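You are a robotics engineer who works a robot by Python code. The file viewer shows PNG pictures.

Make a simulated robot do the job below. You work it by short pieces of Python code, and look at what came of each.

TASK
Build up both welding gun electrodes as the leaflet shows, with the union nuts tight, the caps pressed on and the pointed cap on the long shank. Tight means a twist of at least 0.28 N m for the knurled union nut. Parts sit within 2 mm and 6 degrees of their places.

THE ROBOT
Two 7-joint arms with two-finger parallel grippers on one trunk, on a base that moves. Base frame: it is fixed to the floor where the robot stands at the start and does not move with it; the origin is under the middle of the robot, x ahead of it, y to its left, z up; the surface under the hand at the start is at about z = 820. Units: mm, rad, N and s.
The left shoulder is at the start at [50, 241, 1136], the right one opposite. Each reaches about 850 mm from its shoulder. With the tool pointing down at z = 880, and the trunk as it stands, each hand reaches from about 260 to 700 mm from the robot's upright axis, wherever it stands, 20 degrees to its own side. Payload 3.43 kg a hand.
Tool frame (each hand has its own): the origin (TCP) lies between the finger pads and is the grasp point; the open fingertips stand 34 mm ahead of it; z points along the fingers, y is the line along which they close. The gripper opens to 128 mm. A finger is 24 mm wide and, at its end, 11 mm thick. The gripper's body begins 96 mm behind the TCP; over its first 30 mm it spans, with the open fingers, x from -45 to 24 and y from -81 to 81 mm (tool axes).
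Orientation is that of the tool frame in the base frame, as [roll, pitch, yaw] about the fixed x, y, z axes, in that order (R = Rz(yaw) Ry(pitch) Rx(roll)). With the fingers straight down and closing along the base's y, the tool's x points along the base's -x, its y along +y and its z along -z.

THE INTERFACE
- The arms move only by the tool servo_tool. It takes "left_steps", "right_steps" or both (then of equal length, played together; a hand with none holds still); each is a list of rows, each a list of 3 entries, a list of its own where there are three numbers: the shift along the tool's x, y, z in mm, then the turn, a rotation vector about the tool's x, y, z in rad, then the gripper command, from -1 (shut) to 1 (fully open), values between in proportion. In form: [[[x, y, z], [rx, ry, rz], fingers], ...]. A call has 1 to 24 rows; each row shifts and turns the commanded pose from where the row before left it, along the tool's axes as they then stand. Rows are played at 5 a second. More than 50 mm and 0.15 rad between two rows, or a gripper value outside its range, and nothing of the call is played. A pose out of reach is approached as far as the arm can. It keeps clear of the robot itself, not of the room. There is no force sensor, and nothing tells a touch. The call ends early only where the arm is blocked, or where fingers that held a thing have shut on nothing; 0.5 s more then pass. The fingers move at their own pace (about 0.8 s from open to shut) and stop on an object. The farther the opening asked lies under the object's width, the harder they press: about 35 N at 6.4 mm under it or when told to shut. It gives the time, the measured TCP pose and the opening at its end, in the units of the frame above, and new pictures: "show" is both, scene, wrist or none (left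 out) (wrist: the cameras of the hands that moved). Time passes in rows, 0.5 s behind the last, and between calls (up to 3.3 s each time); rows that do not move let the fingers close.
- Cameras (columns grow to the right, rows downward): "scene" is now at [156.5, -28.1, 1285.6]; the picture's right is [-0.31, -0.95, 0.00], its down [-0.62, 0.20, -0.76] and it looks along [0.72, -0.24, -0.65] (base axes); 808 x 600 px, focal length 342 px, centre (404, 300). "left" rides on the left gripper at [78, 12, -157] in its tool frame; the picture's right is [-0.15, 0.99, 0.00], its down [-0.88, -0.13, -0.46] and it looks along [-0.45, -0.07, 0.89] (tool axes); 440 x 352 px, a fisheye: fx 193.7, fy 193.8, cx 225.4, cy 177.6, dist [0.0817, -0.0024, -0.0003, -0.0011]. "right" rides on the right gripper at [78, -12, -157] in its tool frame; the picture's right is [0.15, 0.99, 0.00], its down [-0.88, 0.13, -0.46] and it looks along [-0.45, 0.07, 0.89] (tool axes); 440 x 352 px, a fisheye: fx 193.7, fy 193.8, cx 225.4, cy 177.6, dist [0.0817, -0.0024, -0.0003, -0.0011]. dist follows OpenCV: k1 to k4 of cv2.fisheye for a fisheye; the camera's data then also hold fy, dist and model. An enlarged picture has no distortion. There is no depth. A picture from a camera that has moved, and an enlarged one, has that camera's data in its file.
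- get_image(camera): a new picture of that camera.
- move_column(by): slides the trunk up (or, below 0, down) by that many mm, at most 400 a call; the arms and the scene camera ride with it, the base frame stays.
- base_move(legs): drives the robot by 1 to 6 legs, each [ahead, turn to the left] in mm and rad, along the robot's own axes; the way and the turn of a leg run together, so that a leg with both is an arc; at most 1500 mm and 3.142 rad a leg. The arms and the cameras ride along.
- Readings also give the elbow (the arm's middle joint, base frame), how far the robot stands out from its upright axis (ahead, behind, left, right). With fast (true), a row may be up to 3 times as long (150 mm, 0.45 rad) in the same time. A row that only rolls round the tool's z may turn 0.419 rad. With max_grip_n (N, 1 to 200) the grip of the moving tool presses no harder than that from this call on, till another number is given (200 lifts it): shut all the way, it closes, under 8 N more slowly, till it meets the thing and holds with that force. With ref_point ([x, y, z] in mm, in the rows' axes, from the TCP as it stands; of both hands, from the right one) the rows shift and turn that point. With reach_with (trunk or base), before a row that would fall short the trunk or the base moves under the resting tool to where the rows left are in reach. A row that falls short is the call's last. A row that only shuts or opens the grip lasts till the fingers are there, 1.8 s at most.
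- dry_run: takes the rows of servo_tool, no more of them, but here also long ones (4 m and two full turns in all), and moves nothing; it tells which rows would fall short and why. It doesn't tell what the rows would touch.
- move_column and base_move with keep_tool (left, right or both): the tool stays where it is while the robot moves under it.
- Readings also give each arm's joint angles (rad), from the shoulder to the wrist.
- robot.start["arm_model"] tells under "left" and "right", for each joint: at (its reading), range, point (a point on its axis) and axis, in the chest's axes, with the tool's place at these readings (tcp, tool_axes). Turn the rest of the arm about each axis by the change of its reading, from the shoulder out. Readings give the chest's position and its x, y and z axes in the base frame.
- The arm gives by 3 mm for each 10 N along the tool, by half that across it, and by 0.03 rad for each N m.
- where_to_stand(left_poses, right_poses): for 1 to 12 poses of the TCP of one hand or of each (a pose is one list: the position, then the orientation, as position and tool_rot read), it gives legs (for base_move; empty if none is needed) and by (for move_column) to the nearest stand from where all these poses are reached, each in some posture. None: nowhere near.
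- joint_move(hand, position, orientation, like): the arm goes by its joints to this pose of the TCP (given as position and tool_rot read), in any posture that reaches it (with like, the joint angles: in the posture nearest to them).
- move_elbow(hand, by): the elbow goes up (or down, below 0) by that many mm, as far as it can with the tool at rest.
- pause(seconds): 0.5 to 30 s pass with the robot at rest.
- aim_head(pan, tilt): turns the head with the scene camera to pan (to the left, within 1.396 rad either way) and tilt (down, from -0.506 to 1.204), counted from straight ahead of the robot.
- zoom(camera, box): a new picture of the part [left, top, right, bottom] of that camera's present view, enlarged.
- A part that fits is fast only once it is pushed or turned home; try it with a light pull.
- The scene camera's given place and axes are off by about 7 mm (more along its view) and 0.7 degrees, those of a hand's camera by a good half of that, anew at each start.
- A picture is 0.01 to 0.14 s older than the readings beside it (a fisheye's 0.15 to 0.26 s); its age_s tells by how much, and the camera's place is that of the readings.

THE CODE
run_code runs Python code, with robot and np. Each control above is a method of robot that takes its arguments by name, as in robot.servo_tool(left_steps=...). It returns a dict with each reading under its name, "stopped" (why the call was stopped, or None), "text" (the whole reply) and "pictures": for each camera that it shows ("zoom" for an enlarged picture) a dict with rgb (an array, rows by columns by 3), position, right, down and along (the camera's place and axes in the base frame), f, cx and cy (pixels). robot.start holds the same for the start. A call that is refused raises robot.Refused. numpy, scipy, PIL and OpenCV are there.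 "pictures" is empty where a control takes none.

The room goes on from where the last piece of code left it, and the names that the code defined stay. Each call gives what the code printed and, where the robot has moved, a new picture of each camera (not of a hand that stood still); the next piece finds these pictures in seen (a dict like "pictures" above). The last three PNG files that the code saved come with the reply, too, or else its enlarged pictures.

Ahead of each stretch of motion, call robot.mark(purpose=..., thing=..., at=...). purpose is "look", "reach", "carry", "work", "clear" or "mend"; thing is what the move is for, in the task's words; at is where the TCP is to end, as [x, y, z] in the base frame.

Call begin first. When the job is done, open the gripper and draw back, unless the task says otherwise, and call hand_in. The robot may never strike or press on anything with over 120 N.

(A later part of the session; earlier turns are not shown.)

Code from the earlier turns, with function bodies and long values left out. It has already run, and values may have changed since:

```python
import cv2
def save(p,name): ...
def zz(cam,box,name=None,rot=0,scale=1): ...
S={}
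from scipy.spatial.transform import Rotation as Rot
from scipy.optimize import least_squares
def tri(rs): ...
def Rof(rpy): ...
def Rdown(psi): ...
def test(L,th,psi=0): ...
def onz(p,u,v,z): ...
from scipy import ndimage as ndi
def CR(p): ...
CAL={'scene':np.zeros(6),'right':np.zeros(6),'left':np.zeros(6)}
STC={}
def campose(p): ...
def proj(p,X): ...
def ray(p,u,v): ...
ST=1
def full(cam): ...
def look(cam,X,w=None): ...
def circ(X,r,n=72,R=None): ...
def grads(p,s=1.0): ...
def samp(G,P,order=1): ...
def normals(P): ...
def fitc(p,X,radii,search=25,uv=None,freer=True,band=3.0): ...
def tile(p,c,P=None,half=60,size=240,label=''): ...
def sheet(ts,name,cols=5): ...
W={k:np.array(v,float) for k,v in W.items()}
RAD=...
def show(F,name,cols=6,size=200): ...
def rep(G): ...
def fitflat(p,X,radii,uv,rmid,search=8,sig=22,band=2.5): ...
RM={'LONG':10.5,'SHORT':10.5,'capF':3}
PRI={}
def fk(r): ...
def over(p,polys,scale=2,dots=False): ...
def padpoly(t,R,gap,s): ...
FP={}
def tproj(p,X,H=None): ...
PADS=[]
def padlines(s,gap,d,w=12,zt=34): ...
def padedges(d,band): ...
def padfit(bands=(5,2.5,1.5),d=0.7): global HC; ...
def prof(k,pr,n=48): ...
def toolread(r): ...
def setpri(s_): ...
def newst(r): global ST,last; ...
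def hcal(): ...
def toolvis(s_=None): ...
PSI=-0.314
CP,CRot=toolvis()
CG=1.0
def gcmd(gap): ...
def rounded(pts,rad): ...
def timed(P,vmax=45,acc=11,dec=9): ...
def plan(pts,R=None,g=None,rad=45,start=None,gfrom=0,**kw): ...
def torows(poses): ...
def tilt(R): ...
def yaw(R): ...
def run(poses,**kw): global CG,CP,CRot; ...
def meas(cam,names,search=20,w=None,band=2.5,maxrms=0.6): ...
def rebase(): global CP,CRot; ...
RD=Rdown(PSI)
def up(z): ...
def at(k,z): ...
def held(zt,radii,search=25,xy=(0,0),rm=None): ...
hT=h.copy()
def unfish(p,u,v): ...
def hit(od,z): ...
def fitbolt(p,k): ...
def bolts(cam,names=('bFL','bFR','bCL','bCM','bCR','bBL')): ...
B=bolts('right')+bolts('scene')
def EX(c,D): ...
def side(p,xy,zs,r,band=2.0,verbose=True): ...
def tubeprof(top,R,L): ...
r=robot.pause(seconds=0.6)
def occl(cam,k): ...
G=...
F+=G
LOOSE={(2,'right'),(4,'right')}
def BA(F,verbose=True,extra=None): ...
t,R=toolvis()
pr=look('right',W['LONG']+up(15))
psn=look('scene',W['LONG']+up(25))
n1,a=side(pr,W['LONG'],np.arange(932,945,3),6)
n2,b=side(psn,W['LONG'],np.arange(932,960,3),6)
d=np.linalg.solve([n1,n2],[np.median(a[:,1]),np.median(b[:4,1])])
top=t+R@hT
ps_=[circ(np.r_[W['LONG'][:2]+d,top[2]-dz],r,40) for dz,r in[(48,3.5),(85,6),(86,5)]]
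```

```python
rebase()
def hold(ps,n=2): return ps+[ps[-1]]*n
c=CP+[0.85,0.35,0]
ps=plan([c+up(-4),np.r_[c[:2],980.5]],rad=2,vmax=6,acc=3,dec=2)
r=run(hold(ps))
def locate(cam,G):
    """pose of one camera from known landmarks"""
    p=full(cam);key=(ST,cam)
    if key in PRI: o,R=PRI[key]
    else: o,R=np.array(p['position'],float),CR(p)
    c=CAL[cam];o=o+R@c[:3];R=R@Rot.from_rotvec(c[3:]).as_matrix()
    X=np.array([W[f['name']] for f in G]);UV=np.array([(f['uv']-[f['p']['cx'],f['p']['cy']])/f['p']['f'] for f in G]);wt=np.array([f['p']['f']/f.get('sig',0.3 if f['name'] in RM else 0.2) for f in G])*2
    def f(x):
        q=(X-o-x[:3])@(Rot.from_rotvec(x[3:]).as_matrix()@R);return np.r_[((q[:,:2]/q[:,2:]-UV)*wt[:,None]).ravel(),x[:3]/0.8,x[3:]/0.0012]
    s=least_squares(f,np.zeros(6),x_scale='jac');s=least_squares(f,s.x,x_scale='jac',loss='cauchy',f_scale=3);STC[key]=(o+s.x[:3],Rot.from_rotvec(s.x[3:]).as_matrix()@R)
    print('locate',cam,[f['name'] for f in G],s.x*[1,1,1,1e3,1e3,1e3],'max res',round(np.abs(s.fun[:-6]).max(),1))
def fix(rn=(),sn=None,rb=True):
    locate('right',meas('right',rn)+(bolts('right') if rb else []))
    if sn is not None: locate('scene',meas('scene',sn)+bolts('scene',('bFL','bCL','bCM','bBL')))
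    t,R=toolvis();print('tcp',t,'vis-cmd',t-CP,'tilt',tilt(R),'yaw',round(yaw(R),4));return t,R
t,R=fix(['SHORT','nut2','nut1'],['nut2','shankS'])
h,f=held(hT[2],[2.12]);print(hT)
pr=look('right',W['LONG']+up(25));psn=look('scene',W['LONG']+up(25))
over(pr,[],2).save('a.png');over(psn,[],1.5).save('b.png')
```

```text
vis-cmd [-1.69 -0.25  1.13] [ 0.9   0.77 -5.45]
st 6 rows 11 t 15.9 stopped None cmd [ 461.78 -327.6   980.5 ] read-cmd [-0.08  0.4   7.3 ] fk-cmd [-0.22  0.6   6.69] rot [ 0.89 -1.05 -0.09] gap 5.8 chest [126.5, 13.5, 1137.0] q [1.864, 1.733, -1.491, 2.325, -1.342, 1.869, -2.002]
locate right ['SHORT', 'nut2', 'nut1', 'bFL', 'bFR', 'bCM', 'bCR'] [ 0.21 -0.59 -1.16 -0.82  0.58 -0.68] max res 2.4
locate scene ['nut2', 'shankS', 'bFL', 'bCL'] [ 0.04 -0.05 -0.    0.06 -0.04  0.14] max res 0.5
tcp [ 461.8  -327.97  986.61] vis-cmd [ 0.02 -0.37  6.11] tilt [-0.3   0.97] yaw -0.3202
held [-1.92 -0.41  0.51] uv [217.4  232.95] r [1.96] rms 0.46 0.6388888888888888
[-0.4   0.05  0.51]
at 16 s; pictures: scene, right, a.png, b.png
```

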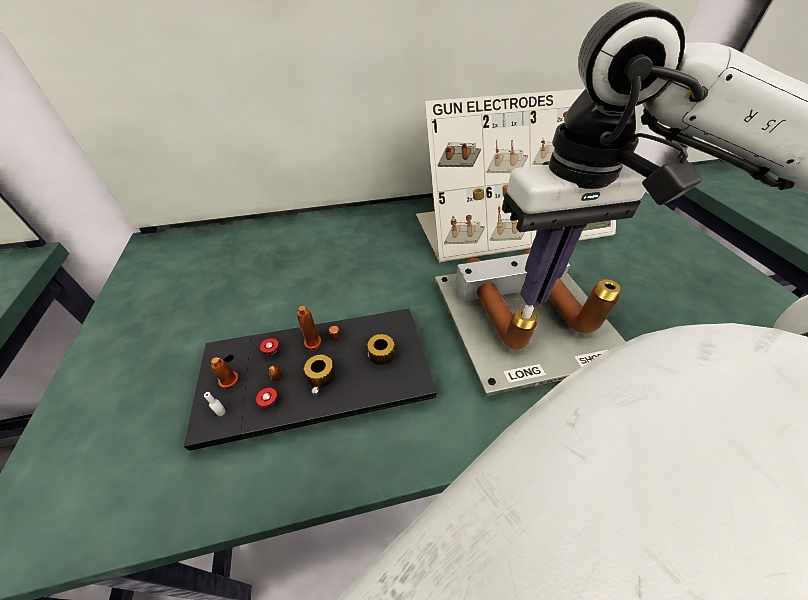

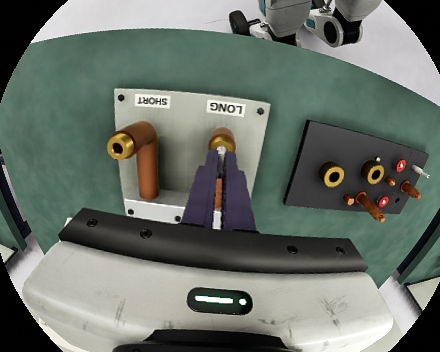

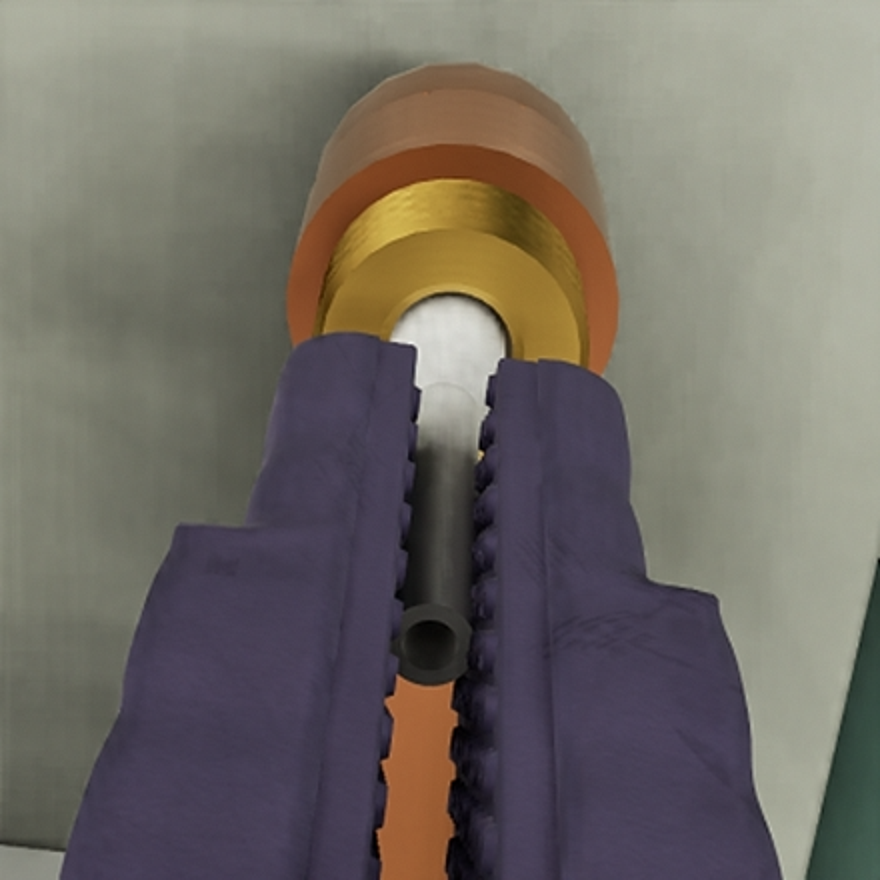

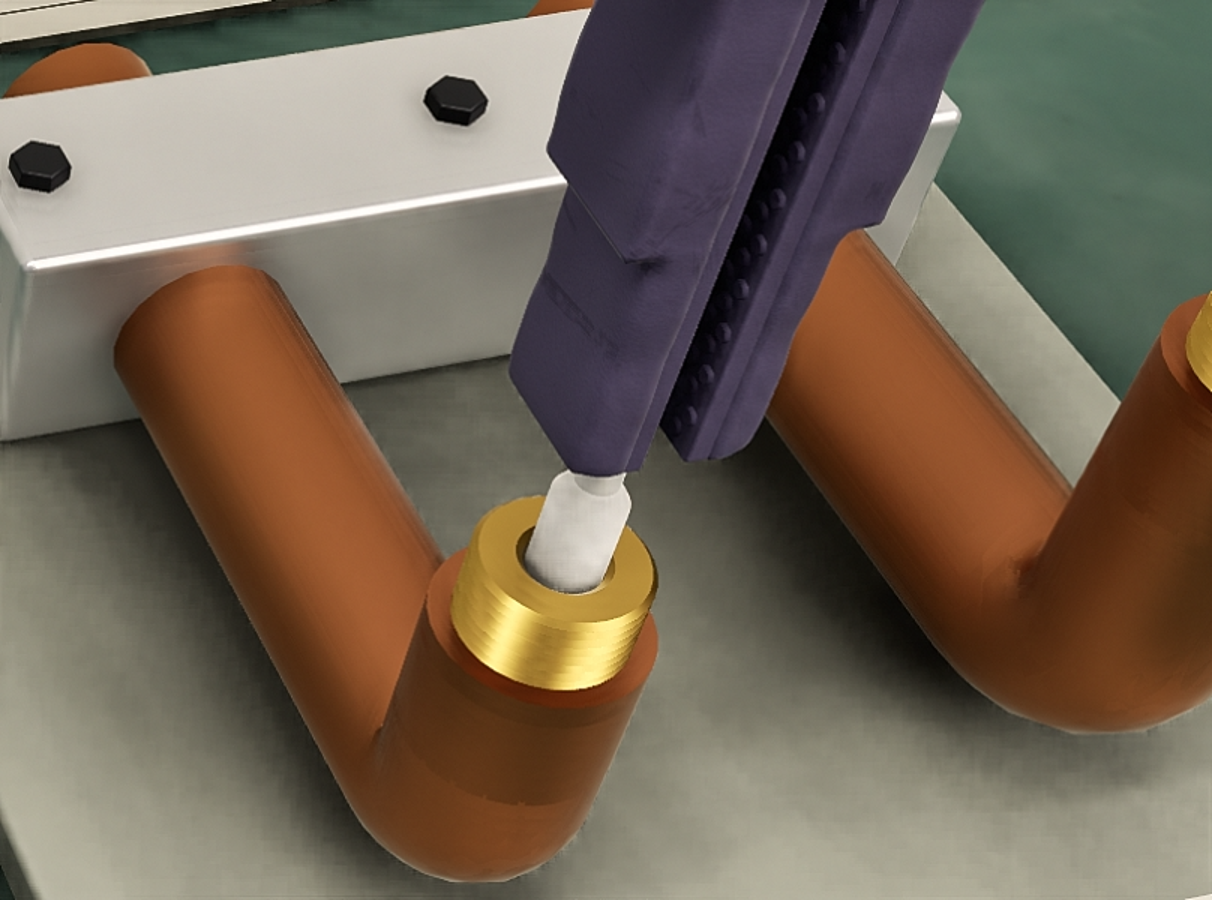

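```python
def release(z0,gap,z1,thing):
    robot.mark(purpose="clear",thing=thing,at=[float(CP[0]),float(CP[1]),float(z1)])
    c=np.r_[CP[:2],z0];ps=[]
    if abs(z0-CP[2])>0.3: ps=plan([c],vmax=6,acc=6,dec=6)
    ps+=[(c,CRot,gcmd(gap))];ps+=plan([np.r_[CP[:2],z1]],start=ps[-1],acc=9,dec=14)
    return run(ps)
r=release(986,26,1032,"long tube")
robot.mark(purpose="reach",thing="short tube",at=list(at('tubeS',898.7)))
ps=plan([at('tubeS',1020),at('tubeS',922)],R=RD,rad=70)
r=run(hold(ps))
G=meas('right',['tubeS','shankS','shankL','sealF','sealN','capP','nut1','nut2','pegE','capF']);F+=G;BA(F,False,EX)
t,R=toolvis();print('vis-cmd',t-CP,tilt(R),yaw(R),'part in tool',R.T@(W['tubeS']-t))
LF=zz('scene',[500,90,635,190],'a.png',0,2)
```

```text
st 7 rows 8 t 18.2 stopped None cmd [ 461.78 -327.6  1032.  ] read-cmd [-0.88 -2.5  -0.3 ] fk-cmd [-0.2  -1.73 -1.56] rot [0.98 0.41 0.43] gap 25.7 chest [127.7, 12.0, 1135.7] q [1.916, 1.67, -1.375, 2.264, -1.229, 2.0, -1.962]
st 8 rows 18 t 21.8 stopped None cmd [589.56  93.51 922.  ] read-cmd [-0.26  0.29 -0.7 ] fk-cmd [ 0.17 -1.85 -1.6 ] rot [-0.16  2.68  3.65] gap 25.7 chest [127.8, 11.6, 1137.3] q [1.698, 0.216, -1.679, 1.473, -1.436, 1.503, -1.391]
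rejected shankL [-20.88  13.08] [4.34] 0.5346242980891304 0.6388888888888888
rejected sealF [6.34 1.76] [13.6] 0.06378719627517328 0.4722222222222222
BA rms 0.4 []
vis-cmd [-0.19 -1.02 -1.54] [-2.8   0.28] -0.3111861255306763 part in tool [ 0.18  1.77 39.71]
at 22 s; pictures: scene, right, a.png
```

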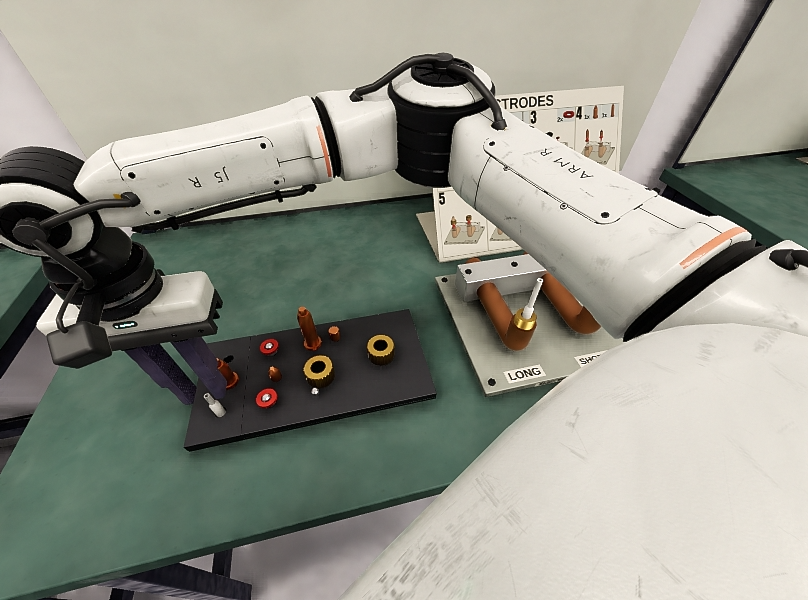

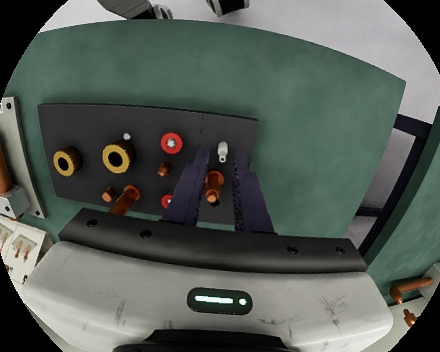

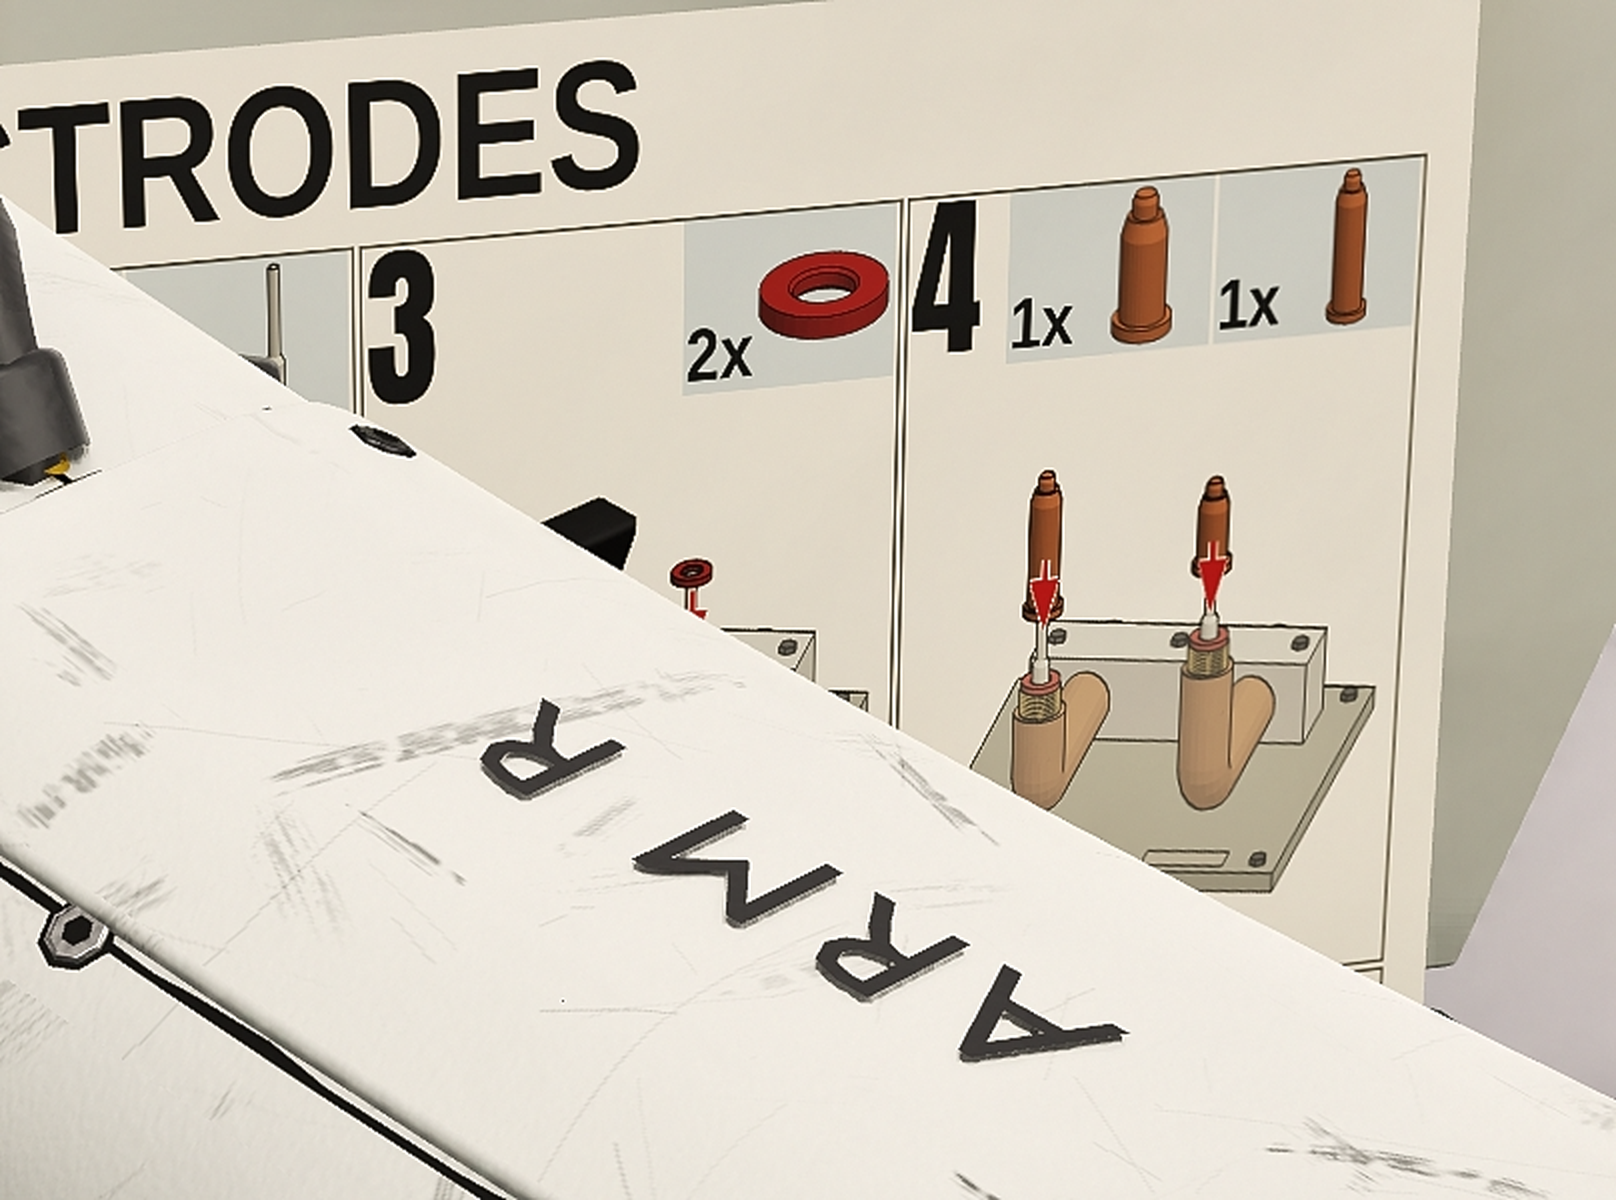

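```python
rebase()
U=np.array([np.cos(PSI),np.sin(PSI),0]);V=np.array([-np.sin(PSI),np.cos(PSI),0])
def grasp(g,R,force,vmax=18):
    ps=plan([np.r_[g[:2],CP[2]-min(6,(CP[2]-g[2])/2)],g],R=R,rad=3,vmax=vmax,acc=7,dec=5);ps+=[(g,R,CG),(g,R,-1)]
    return run(ps,max_grip_n=force)
r=grasp(W['tubeS']+up(18),RD,20)
t,R=fix(['sealN','capP','nut1','nut2','pegE'],rb=False)
hT,f=held((R.T@(W['tubeS']-t))[2],[2.12],search=10)
over(f['p'],[circ(t+R@hT,3.5)],2,True).save('c.png')
def near(ps,k):
    P=np.array([CP]+[q[0] for q in ps]);P=np.vstack([np.linspace(a,b,10) for a,b in zip(P[:-1],P[1:])]);d=np.linalg.norm(P[:,:2]-W[k][:2],axis=1);i=d.argmin();return round(d[i],1),round(P[i,2],1)
ps=plan([at('tubeS',1030),at('SHORT',1062)+75*U+140*V,at('SHORT',1058),at('SHORT',1032)],rad=[70,90,30])
print(len(ps),near(ps,'LONG'),near(ps,'shankL'),near(ps,'shankS'),robot.dry_run(right_steps=torows(ps))['text'])
```

```text
vis-cmd [-0.19 -1.02 -1.54] [0.28 2.8  2.81]
st 9 rows 6 t 24.8 stopped None cmd [589.64  94.23 898.75] read-cmd [ 1.76  0.67 -0.75] fk-cmd [ 0.56  0.39 -0.64] rot [-4.36 -3.79  4.39] gap 5.6 chest [127.8, 11.6, 1137.3] q [1.663, 0.202, -1.703, 1.466, -1.473, 1.471, -1.386]
locate right ['sealN', 'capP', 'nut1', 'nut2', 'pegE'] [-1.5  -0.15  0.37  1.06 -0.21 -0.42] max res 1.9
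tcp [589.93  94.89 898.37] vis-cmd [ 0.29  0.65 -0.38] tilt [ 4.01 -3.3 ] yaw -0.31
held [ 0.09  0.01 17.62] uv [223.68 218.85] r [2.1] rms 0.52 0.8194444444444444
21 (np.float64(54.6), np.float64(1060.3)) (np.float64(63.8), np.float64(1040.7)) (np.float64(45.8), np.float64(1006.7)) right hand would fall short: row 16, 17, 18, 19 (row 16: joint 1, 6 at its end (1 is at the shoulder); short by 41.0 mm and 0.0 rad; another posture of the arm reaches the last pose; with reach_with the robot looks for a place from which the rows are in reach)
at 25 s; pictures: scene, right, c.png
```

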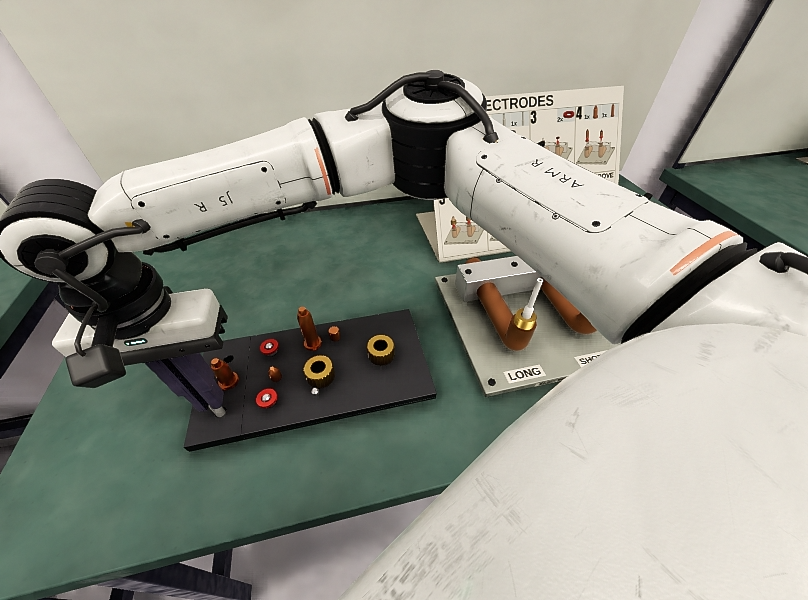

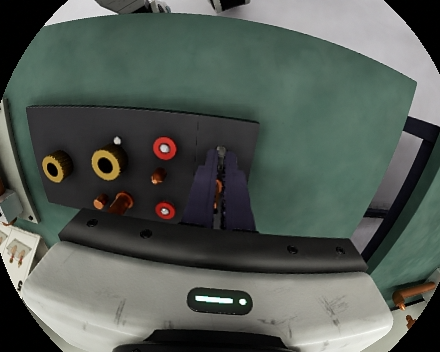

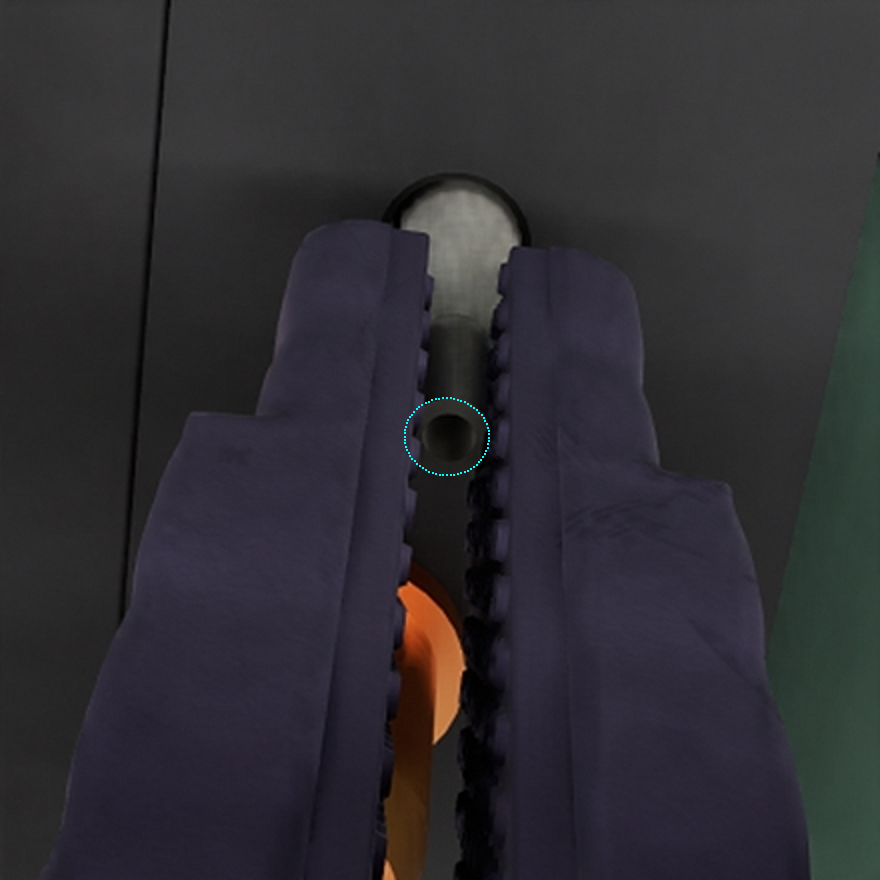

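```python
def dryposes(pts,dz,R=None):
    ps=[(np.array(q)-up(dz),CRot if R is None else R,CG) for q in pts];return robot.dry_run(right_steps=torows(ps))['text']
for dz in(60,85):
    print(dz,dryposes([at('tubeS',1030),at('SHORT',1062)+75*U+140*V,at('SHORT',1085),at('SHORT',985),at('SHORT',1085),at('LONG',1085),at('LONG',950),at('LONG',1085),at('sealF',1000),at('sealF',875),at('shankS',890)],dz))
```

```text
60 every row is in reach
85 every row is in reach
at 25 s; pictures: scene
```

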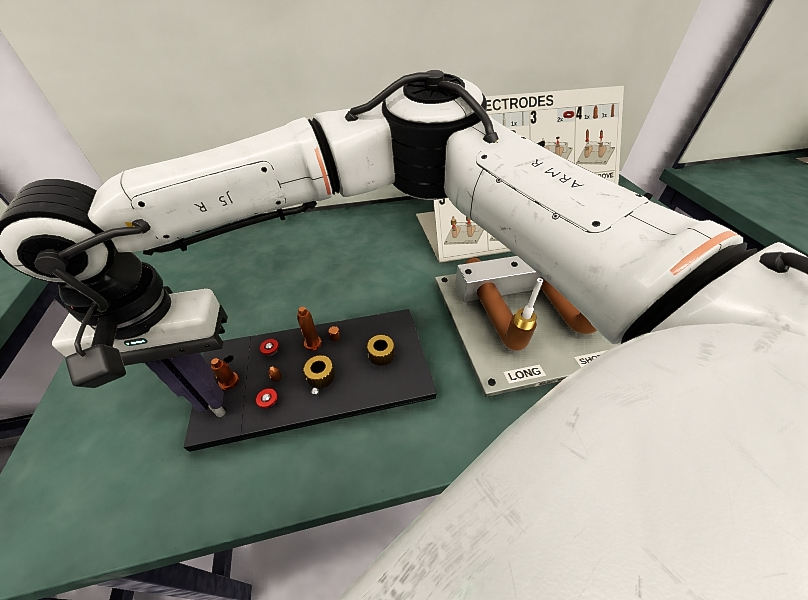

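```python
robot.mark(purpose="carry",thing="short tube",at=list(at('SHORT',1004)))
r=robot.move_column(by=75);newst(r);CP=CP+up(75);print(r['stopped'],np.array(r['right_position'])-CP,r['chest position'],r['right_finger_gap'])
ps=hold(plan([at('tubeS',1025),at('SHORT',1062)+75*U+140*V,at('SHORT',1058),at('SHORT',1032)],rad=[40,90,30]))
dr=robot.dry_run(right_steps=torows(ps))['text'];print(len(ps),near(ps,'LONG'),near(ps,'shankL'),dr)
assert dr.startswith('every')
r=run(ps)
G=meas('right',['nut1','nut2'])+meas('scene',['nut1','nut2','shankS','sealN','shankL'],search=25)+bolts('right')+bolts('scene',('bFL','bCL','bCM','bBL'))+[occl('right','SHORT'),occl('scene','SHORT')]
F+=G;BA(F,False,EX)
t,R=toolvis();print('vis-cmd',t-CP,tilt(R),yaw(R),W['SHORT'],W['LONG'])
pr=look('right',W['SHORT']+up(15));psn=look('scene',W['SHORT']+up(25))
foot=t+R@(hT+[0,0,57.3]);z=foot[2]
n1,a=side(pr,W['SHORT'],np.arange(z+2.5,z+9,2),6);n2,b=side(psn,W['SHORT'],np.arange(z+3,z+22,3),6)
d=np.linalg.solve([n1,n2],[np.median(a[:2,1]),np.median(b[:4,1])]);print('foot off',d,'model',foot-W['SHORT'])
ps_=[circ(foot+up(1),6,40)]
over(pr,ps_,2,True).save('a.png');over(psn,ps_,1.5,True).save('b.png')
```

```text
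None [ 1.56 -0.13 -1.45] [129.1, 11.5, 1211.4] 5.6
21 (np.float64(54.6), np.float64(1060.2)) (np.float64(63.8), np.float64(1037.6)) every row is in reach
st 11 rows 21 t 30.6 stopped None cmd [ 426.42 -442.28 1032.  ] read-cmd [-1.32  1.58 -1.3 ] fk-cmd [-2.14 -0.23 -1.55] rot [-4.46 -3.58  3.72] gap 5.6 chest [127.6, 11.0, 1211.7] q [1.583, 2.11, -1.374, 2.222, -1.454, 1.737, -2.517]
BA rms 0.74 [('bBL', 11, 'right', array([ 0.76, 10.66]))]
vis-cmd [-1.57  0.78 -1.38] [ 3.96 -5.25] -0.30955937957656127 [ 426.77 -441.75  949.17] [ 462.72 -327.12  919.18]
right n [0.23 0.97] z [958.2 960.2 962.2 964.2] 
  off [-0.34  0.93  0.43  0.36] 
  r   [6.18 4.94 4.48 4.37]
scene n [0.94 0.34] z [958.7 961.7 964.7 967.7 970.7 973.7 976.7] 
  off [-1.5  -1.49 -1.49 -1.48 -1.48 -1.46 -1.46] 
  r   [6.08 6.07 6.07 6.08 6.08 6.08 6.08]
foot off [-1.85  0.74] model [-1.7  -0.1   6.53]
at 31 s; pictures: scene, right, left, a.png, b.png
```

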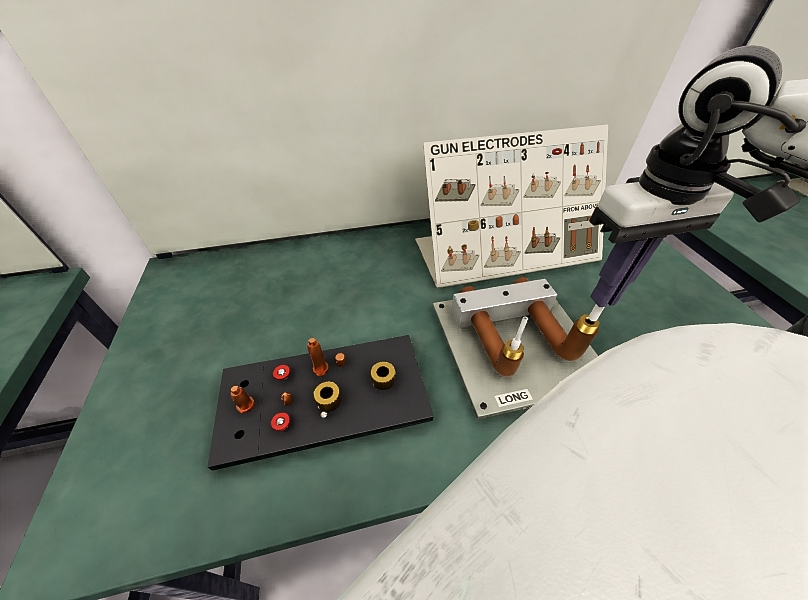

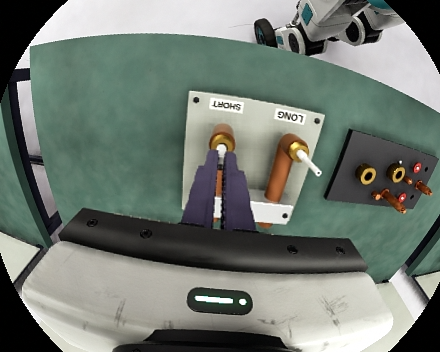

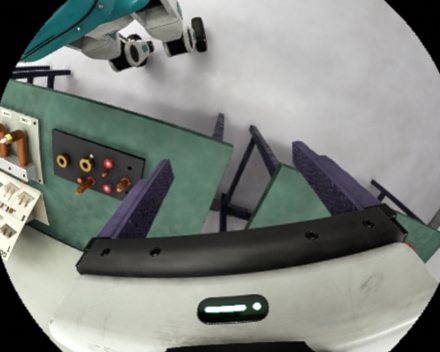

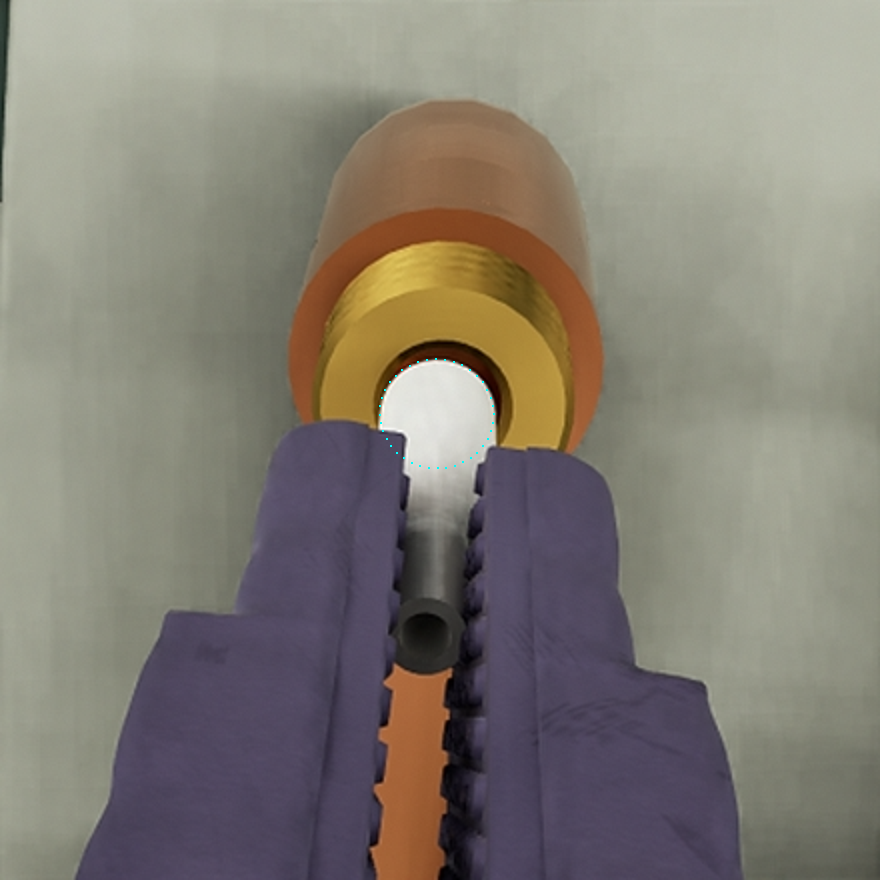

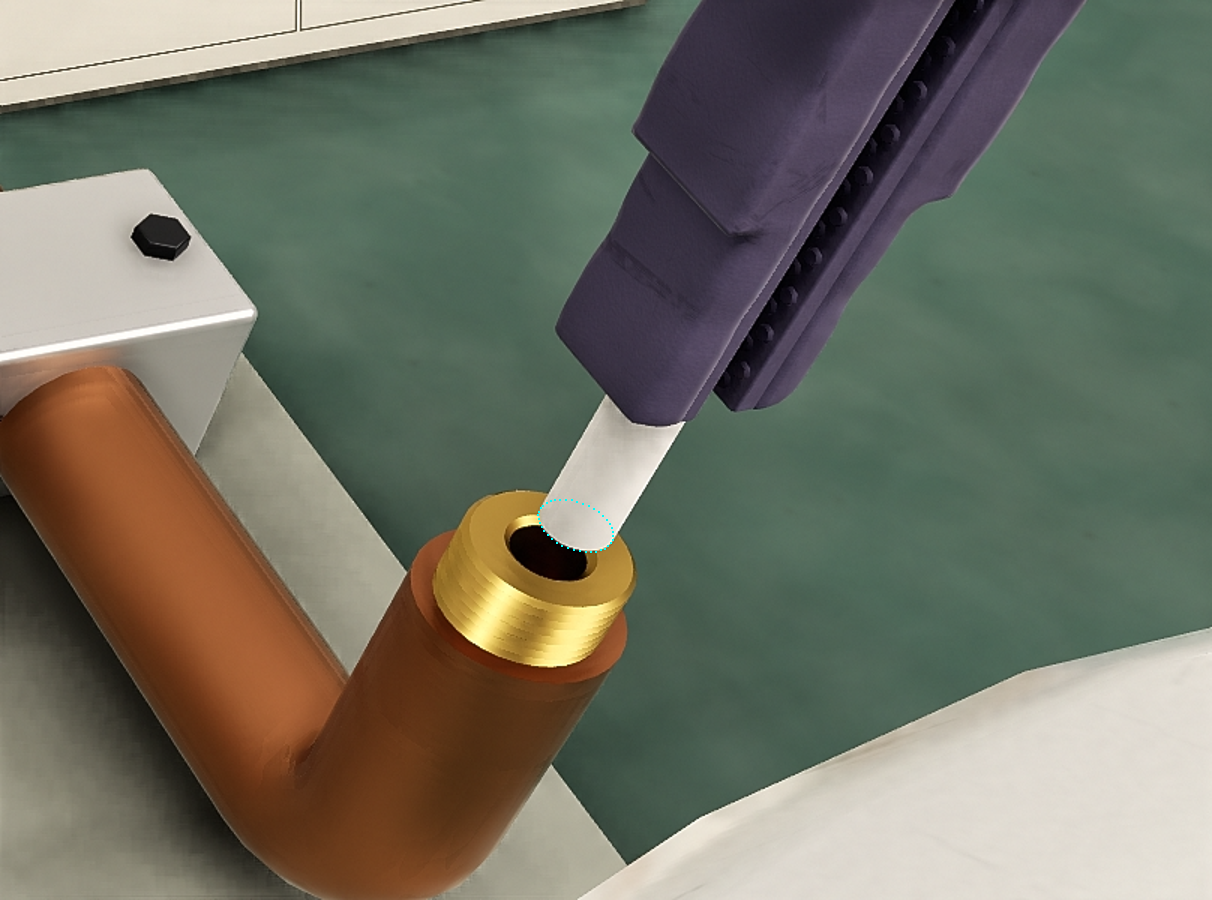

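```python
F=[f for f in F if not(f['name']=='bBL' and f['p']['cam']=='right')]
def rebase():
    global CP,CRot
    t,R=toolvis();CP=t;CRot=R
rebase()
def lower(dxy,z,vmax=6,first=3,n=2):
    c=CP+np.r_[dxy,0]
    return run(hold(plan([c+up(-first),np.r_[c[:2],z]],rad=1.5,vmax=vmax,acc=2.5,dec=2),n))
r=lower([1.6,0.0],999.5)
def bolts(cam,names=('bFL','bFR','bCL','bCM','bCR')):
    out=[]
    for k in names:
        f=fitbolt(look(cam,W[k]),k)
        if f: out.append(f)
    return out
t,R=fix(['nut2','nut1'],['nut2','shankS'])
h,f=held(hT[2],[2.12],search=6);print(hT,'foot',t+R@(hT+[0,0,57.3])-W['SHORT'])
pr=look('right',W['SHORT']+up(25));psn=look('scene',(W['SHORT']+W['LONG'])/2+up(25))
over(pr,[],2).save('a.png');over(psn,[circ(W['LONG']+up(67.3),3.5,30),circ(W['LONG']+up(18.3),3.5,30)],2,True).save('b.png')
LF2=zz('scene',[435,190,570,290],'c.png',0,2)
```

```text
st 12 rows 10 t 32.7 stopped None cmd [ 426.45 -441.5   999.5 ] read-cmd [ 1.05 -0.8   4.7 ] fk-cmd [ 0.73 -1.17  3.75] rot [ 1.19  1.91 -0.32] gap 5.6 chest [127.1, 11.5, 1211.7] q [1.552, 2.112, -1.459, 2.224, -1.508, 1.641, -2.524]
locate right ['nut2', 'nut1', 'bFL', 'bFR', 'bCL'] [-0.12  0.25 -0.61  0.19 -0.26 -0.06] max res 2.0
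locate scene ['nut2', 'shankS', 'bFL', 'bCL', 'bCM', 'bBL'] [ 0.52  0.32  0.28 -0.36  1.03 -0.18] max res 1.9
tcp [ 427.42 -442.02 1003.6 ] vis-cmd [ 0.97 -0.53  4.1 ] tilt [ 2.31 -3.88] yaw -0.3099
held [-0.07  0.07 17.62] uv [218.07 225.24] r [2.03] rms 0.45 0.8611111111111112
[ 0.09  0.01 17.62] foot [  0.74  -0.52 -20.49]
at 33 s; pictures: scene, right, a.png, b.png, c.png
```

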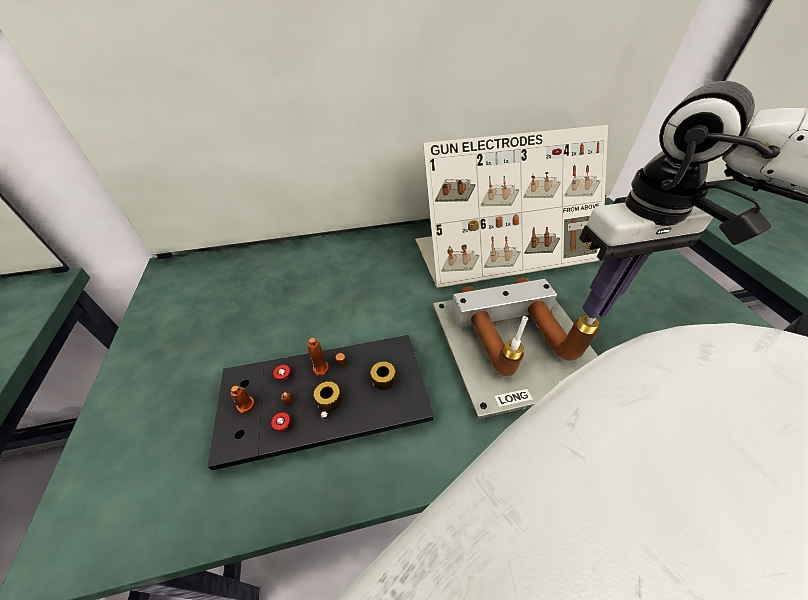

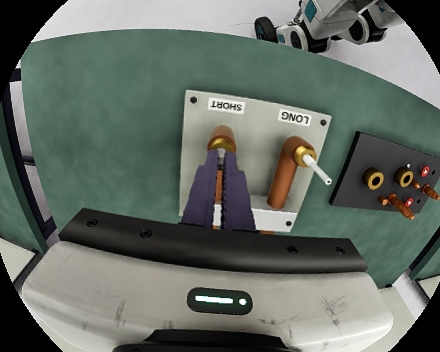

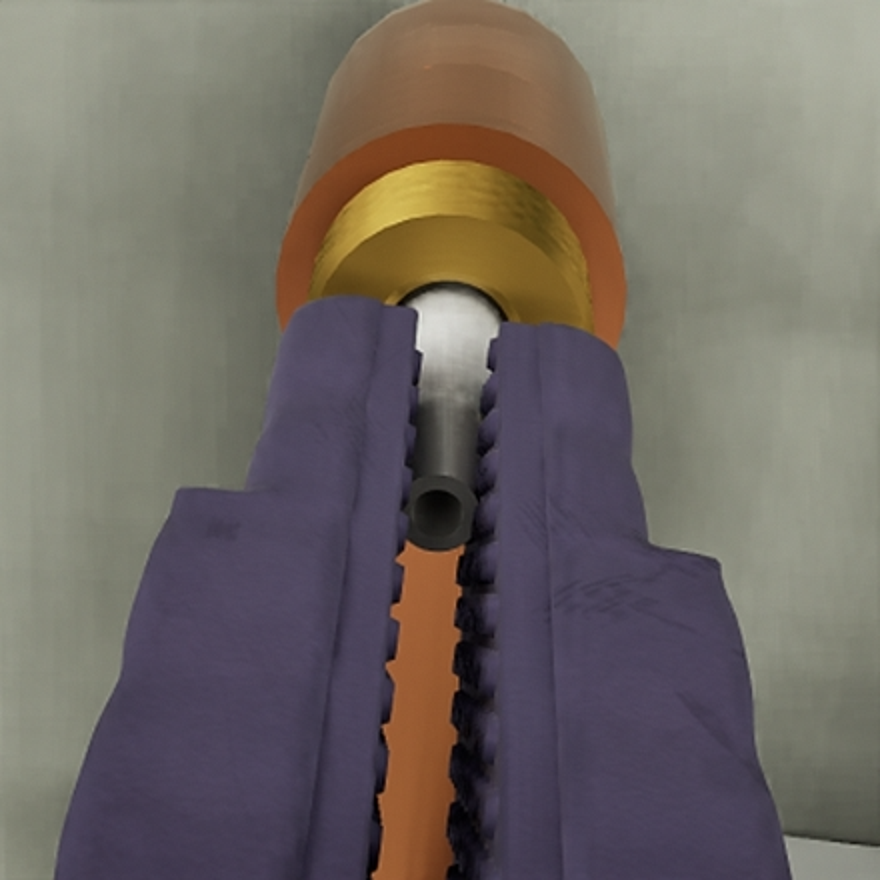

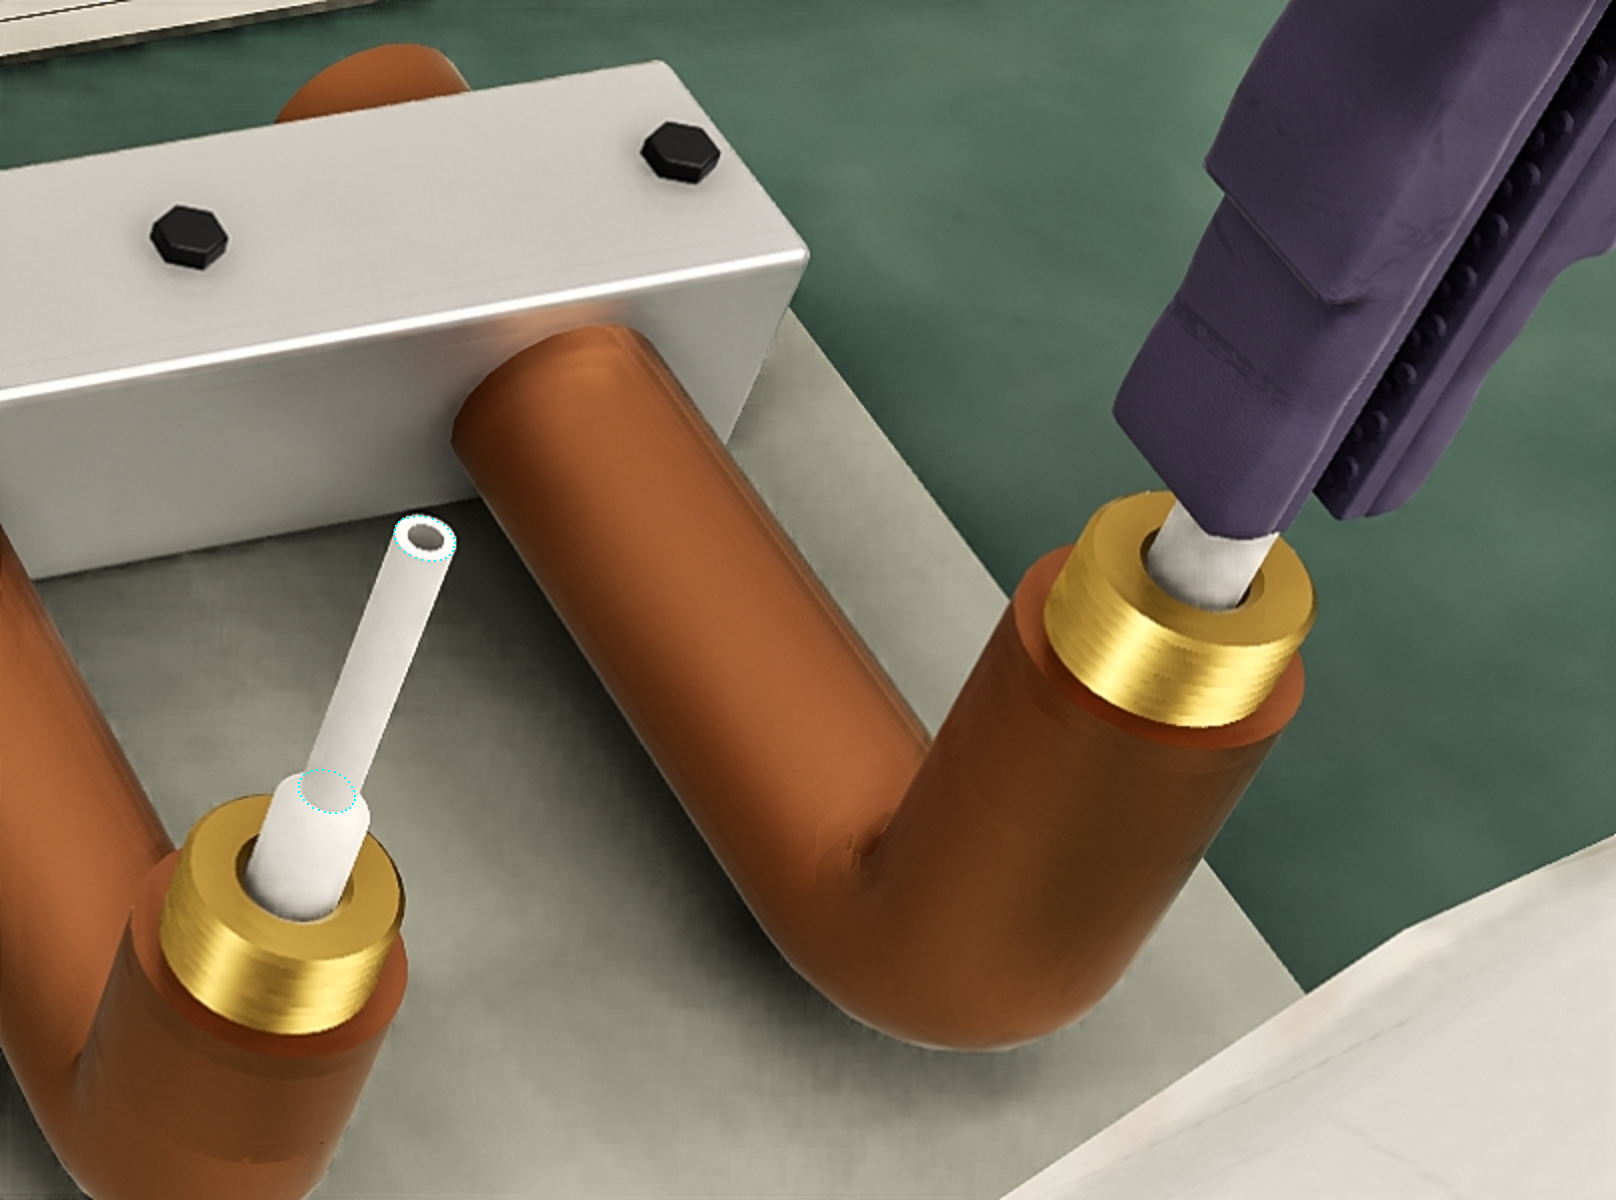

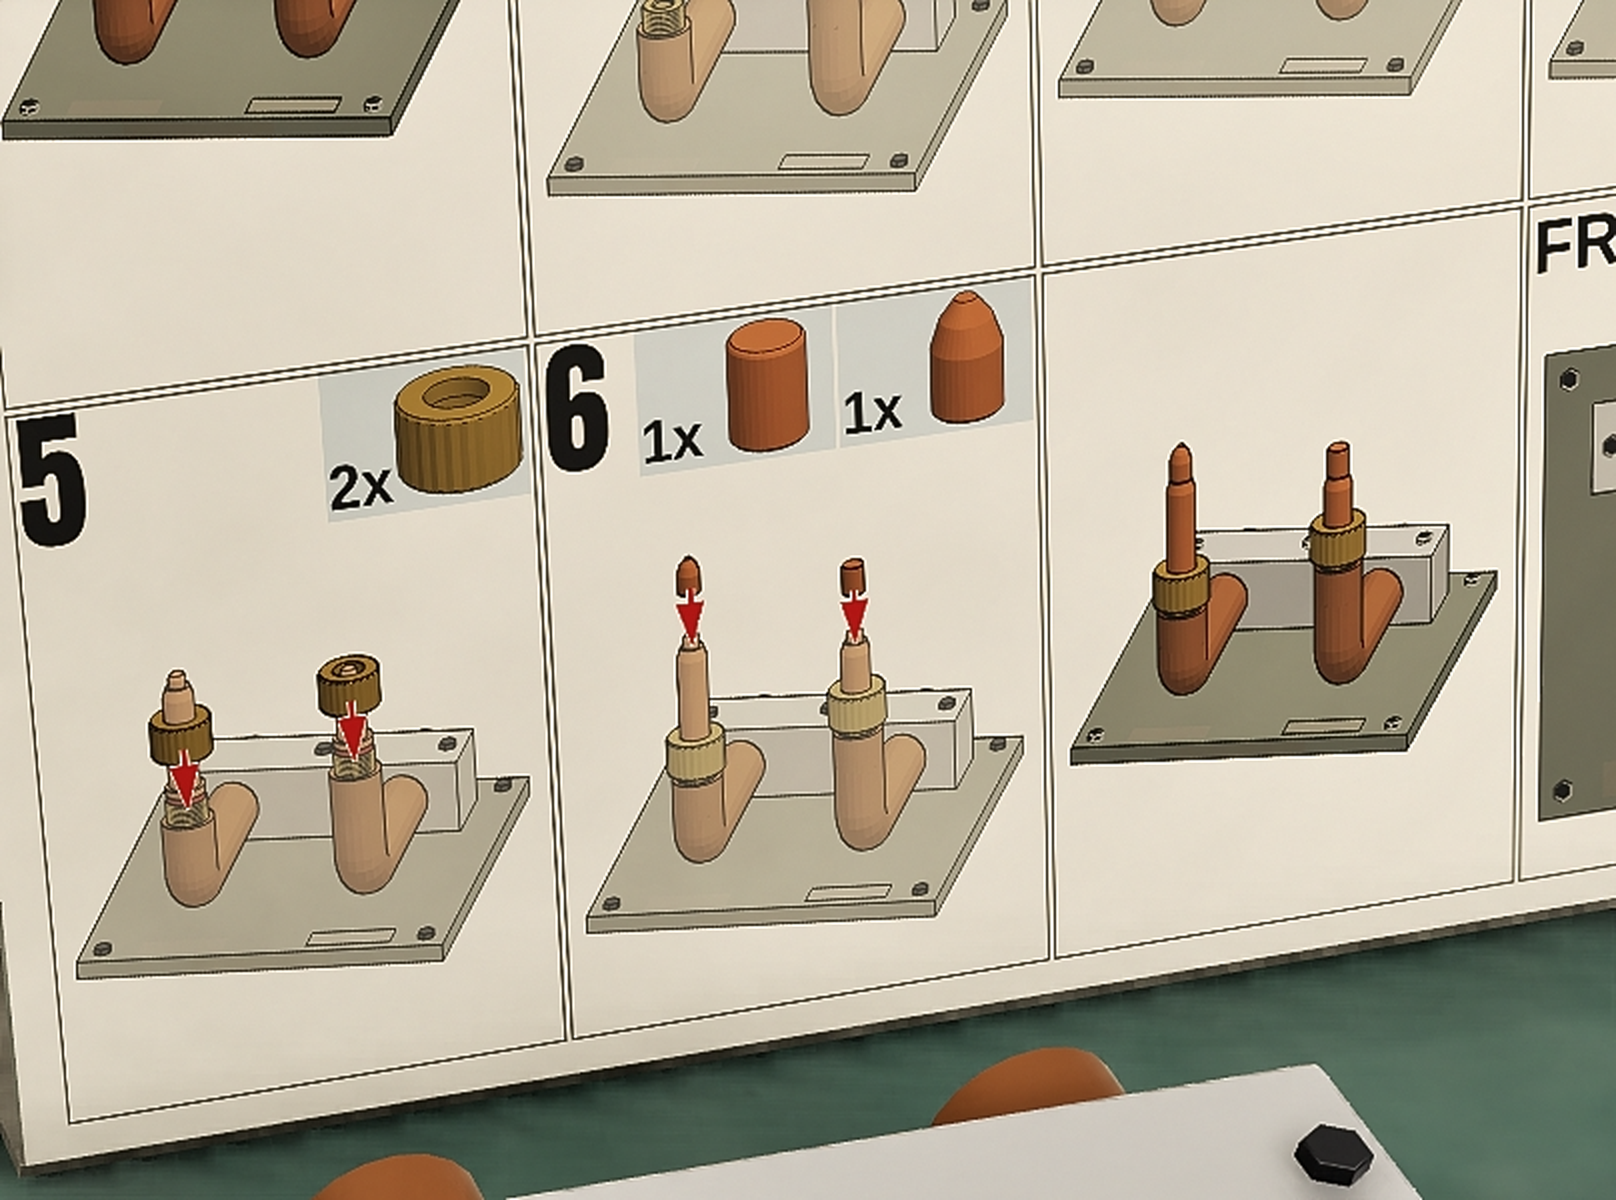

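```python
r=release(1003,24,1040,"short tube")
robot.mark(purpose="reach",thing="red seal",at=list(at('sealN',878.7)))
ps=hold(plan([at('LONG',1047),at('sealN',985),W['sealN']+up(42)],g=gcmd(42),rad=[50,70]))
print(near(ps,'LONG'),near(ps,'shankL'),near(ps,'shankS'))
r=run(ps)
G=meas('right',['sealN','nut1','nut2','pegE','capF','shankS','capP'])+bolts('right',['bFL']);F+=G;BA(F,False,EX)
t,R=toolvis();print('vis-cmd',t-CP,tilt(R),yaw(R),'part in tool',R.T@(W['sealN']-t),W['sealN'])
pr=look('right',W['sealN']);over(pr,[circ(W['sealN'],13.5),circ(W['sealN']-up(4),13.5),circ(W['sealN'],7.2),circ(W['sealN']-up(.8),6.4)],2,True).save('a.png')
p=S['a'];over(p,[circ(W['sealF'],13.5),circ(W['sealF']-up(4),13.5)],6,True).crop((2550,1100,3250,1750)).save('b.png')
```

```text
st 13 rows 7 t 35.2 stopped None cmd [ 426.45 -441.5  1040.  ] read-cmd [ 4.35 -0.    0.3 ] fk-cmd [ 2.31 -1.78  0.75] rot [ 1.91  3.81 -1.37] gap 23.7 chest [127.6, 11.0, 1211.5] q [1.585, 2.084, -1.339, 2.199, -1.435, 1.773, -2.51]
(np.float64(0.2), np.float64(1044.0)) (np.float64(89.0), np.float64(994.4)) (np.float64(75.8), np.float64(908.8))
st 14 rows 20 t 39.3 stopped None cmd [570.29  32.03 891.17] read-cmd [4.31 0.17 4.13] fk-cmd [ 4.37 -0.52  3.75] rot [ 3.9  -1.01 -1.91] gap 42.0 chest [127.6, 11.0, 1211.4] q [1.346, 0.41, -1.543, 1.682, -1.787, 1.532, -1.363]
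rejected shankS [-1.2  -5.59] [6.26] 0.08798118944404944 0.1111111111111111
BA rms 0.41 []
vis-cmd [4.37 0.3  4.1 ] [ 5.36 -1.2 ] -0.31103755804738636 part in tool [ 4.44 -1.72 46.13] [570.16  31.99 849.12]
at 39 s; pictures: scene, right, a.png, b.png
```

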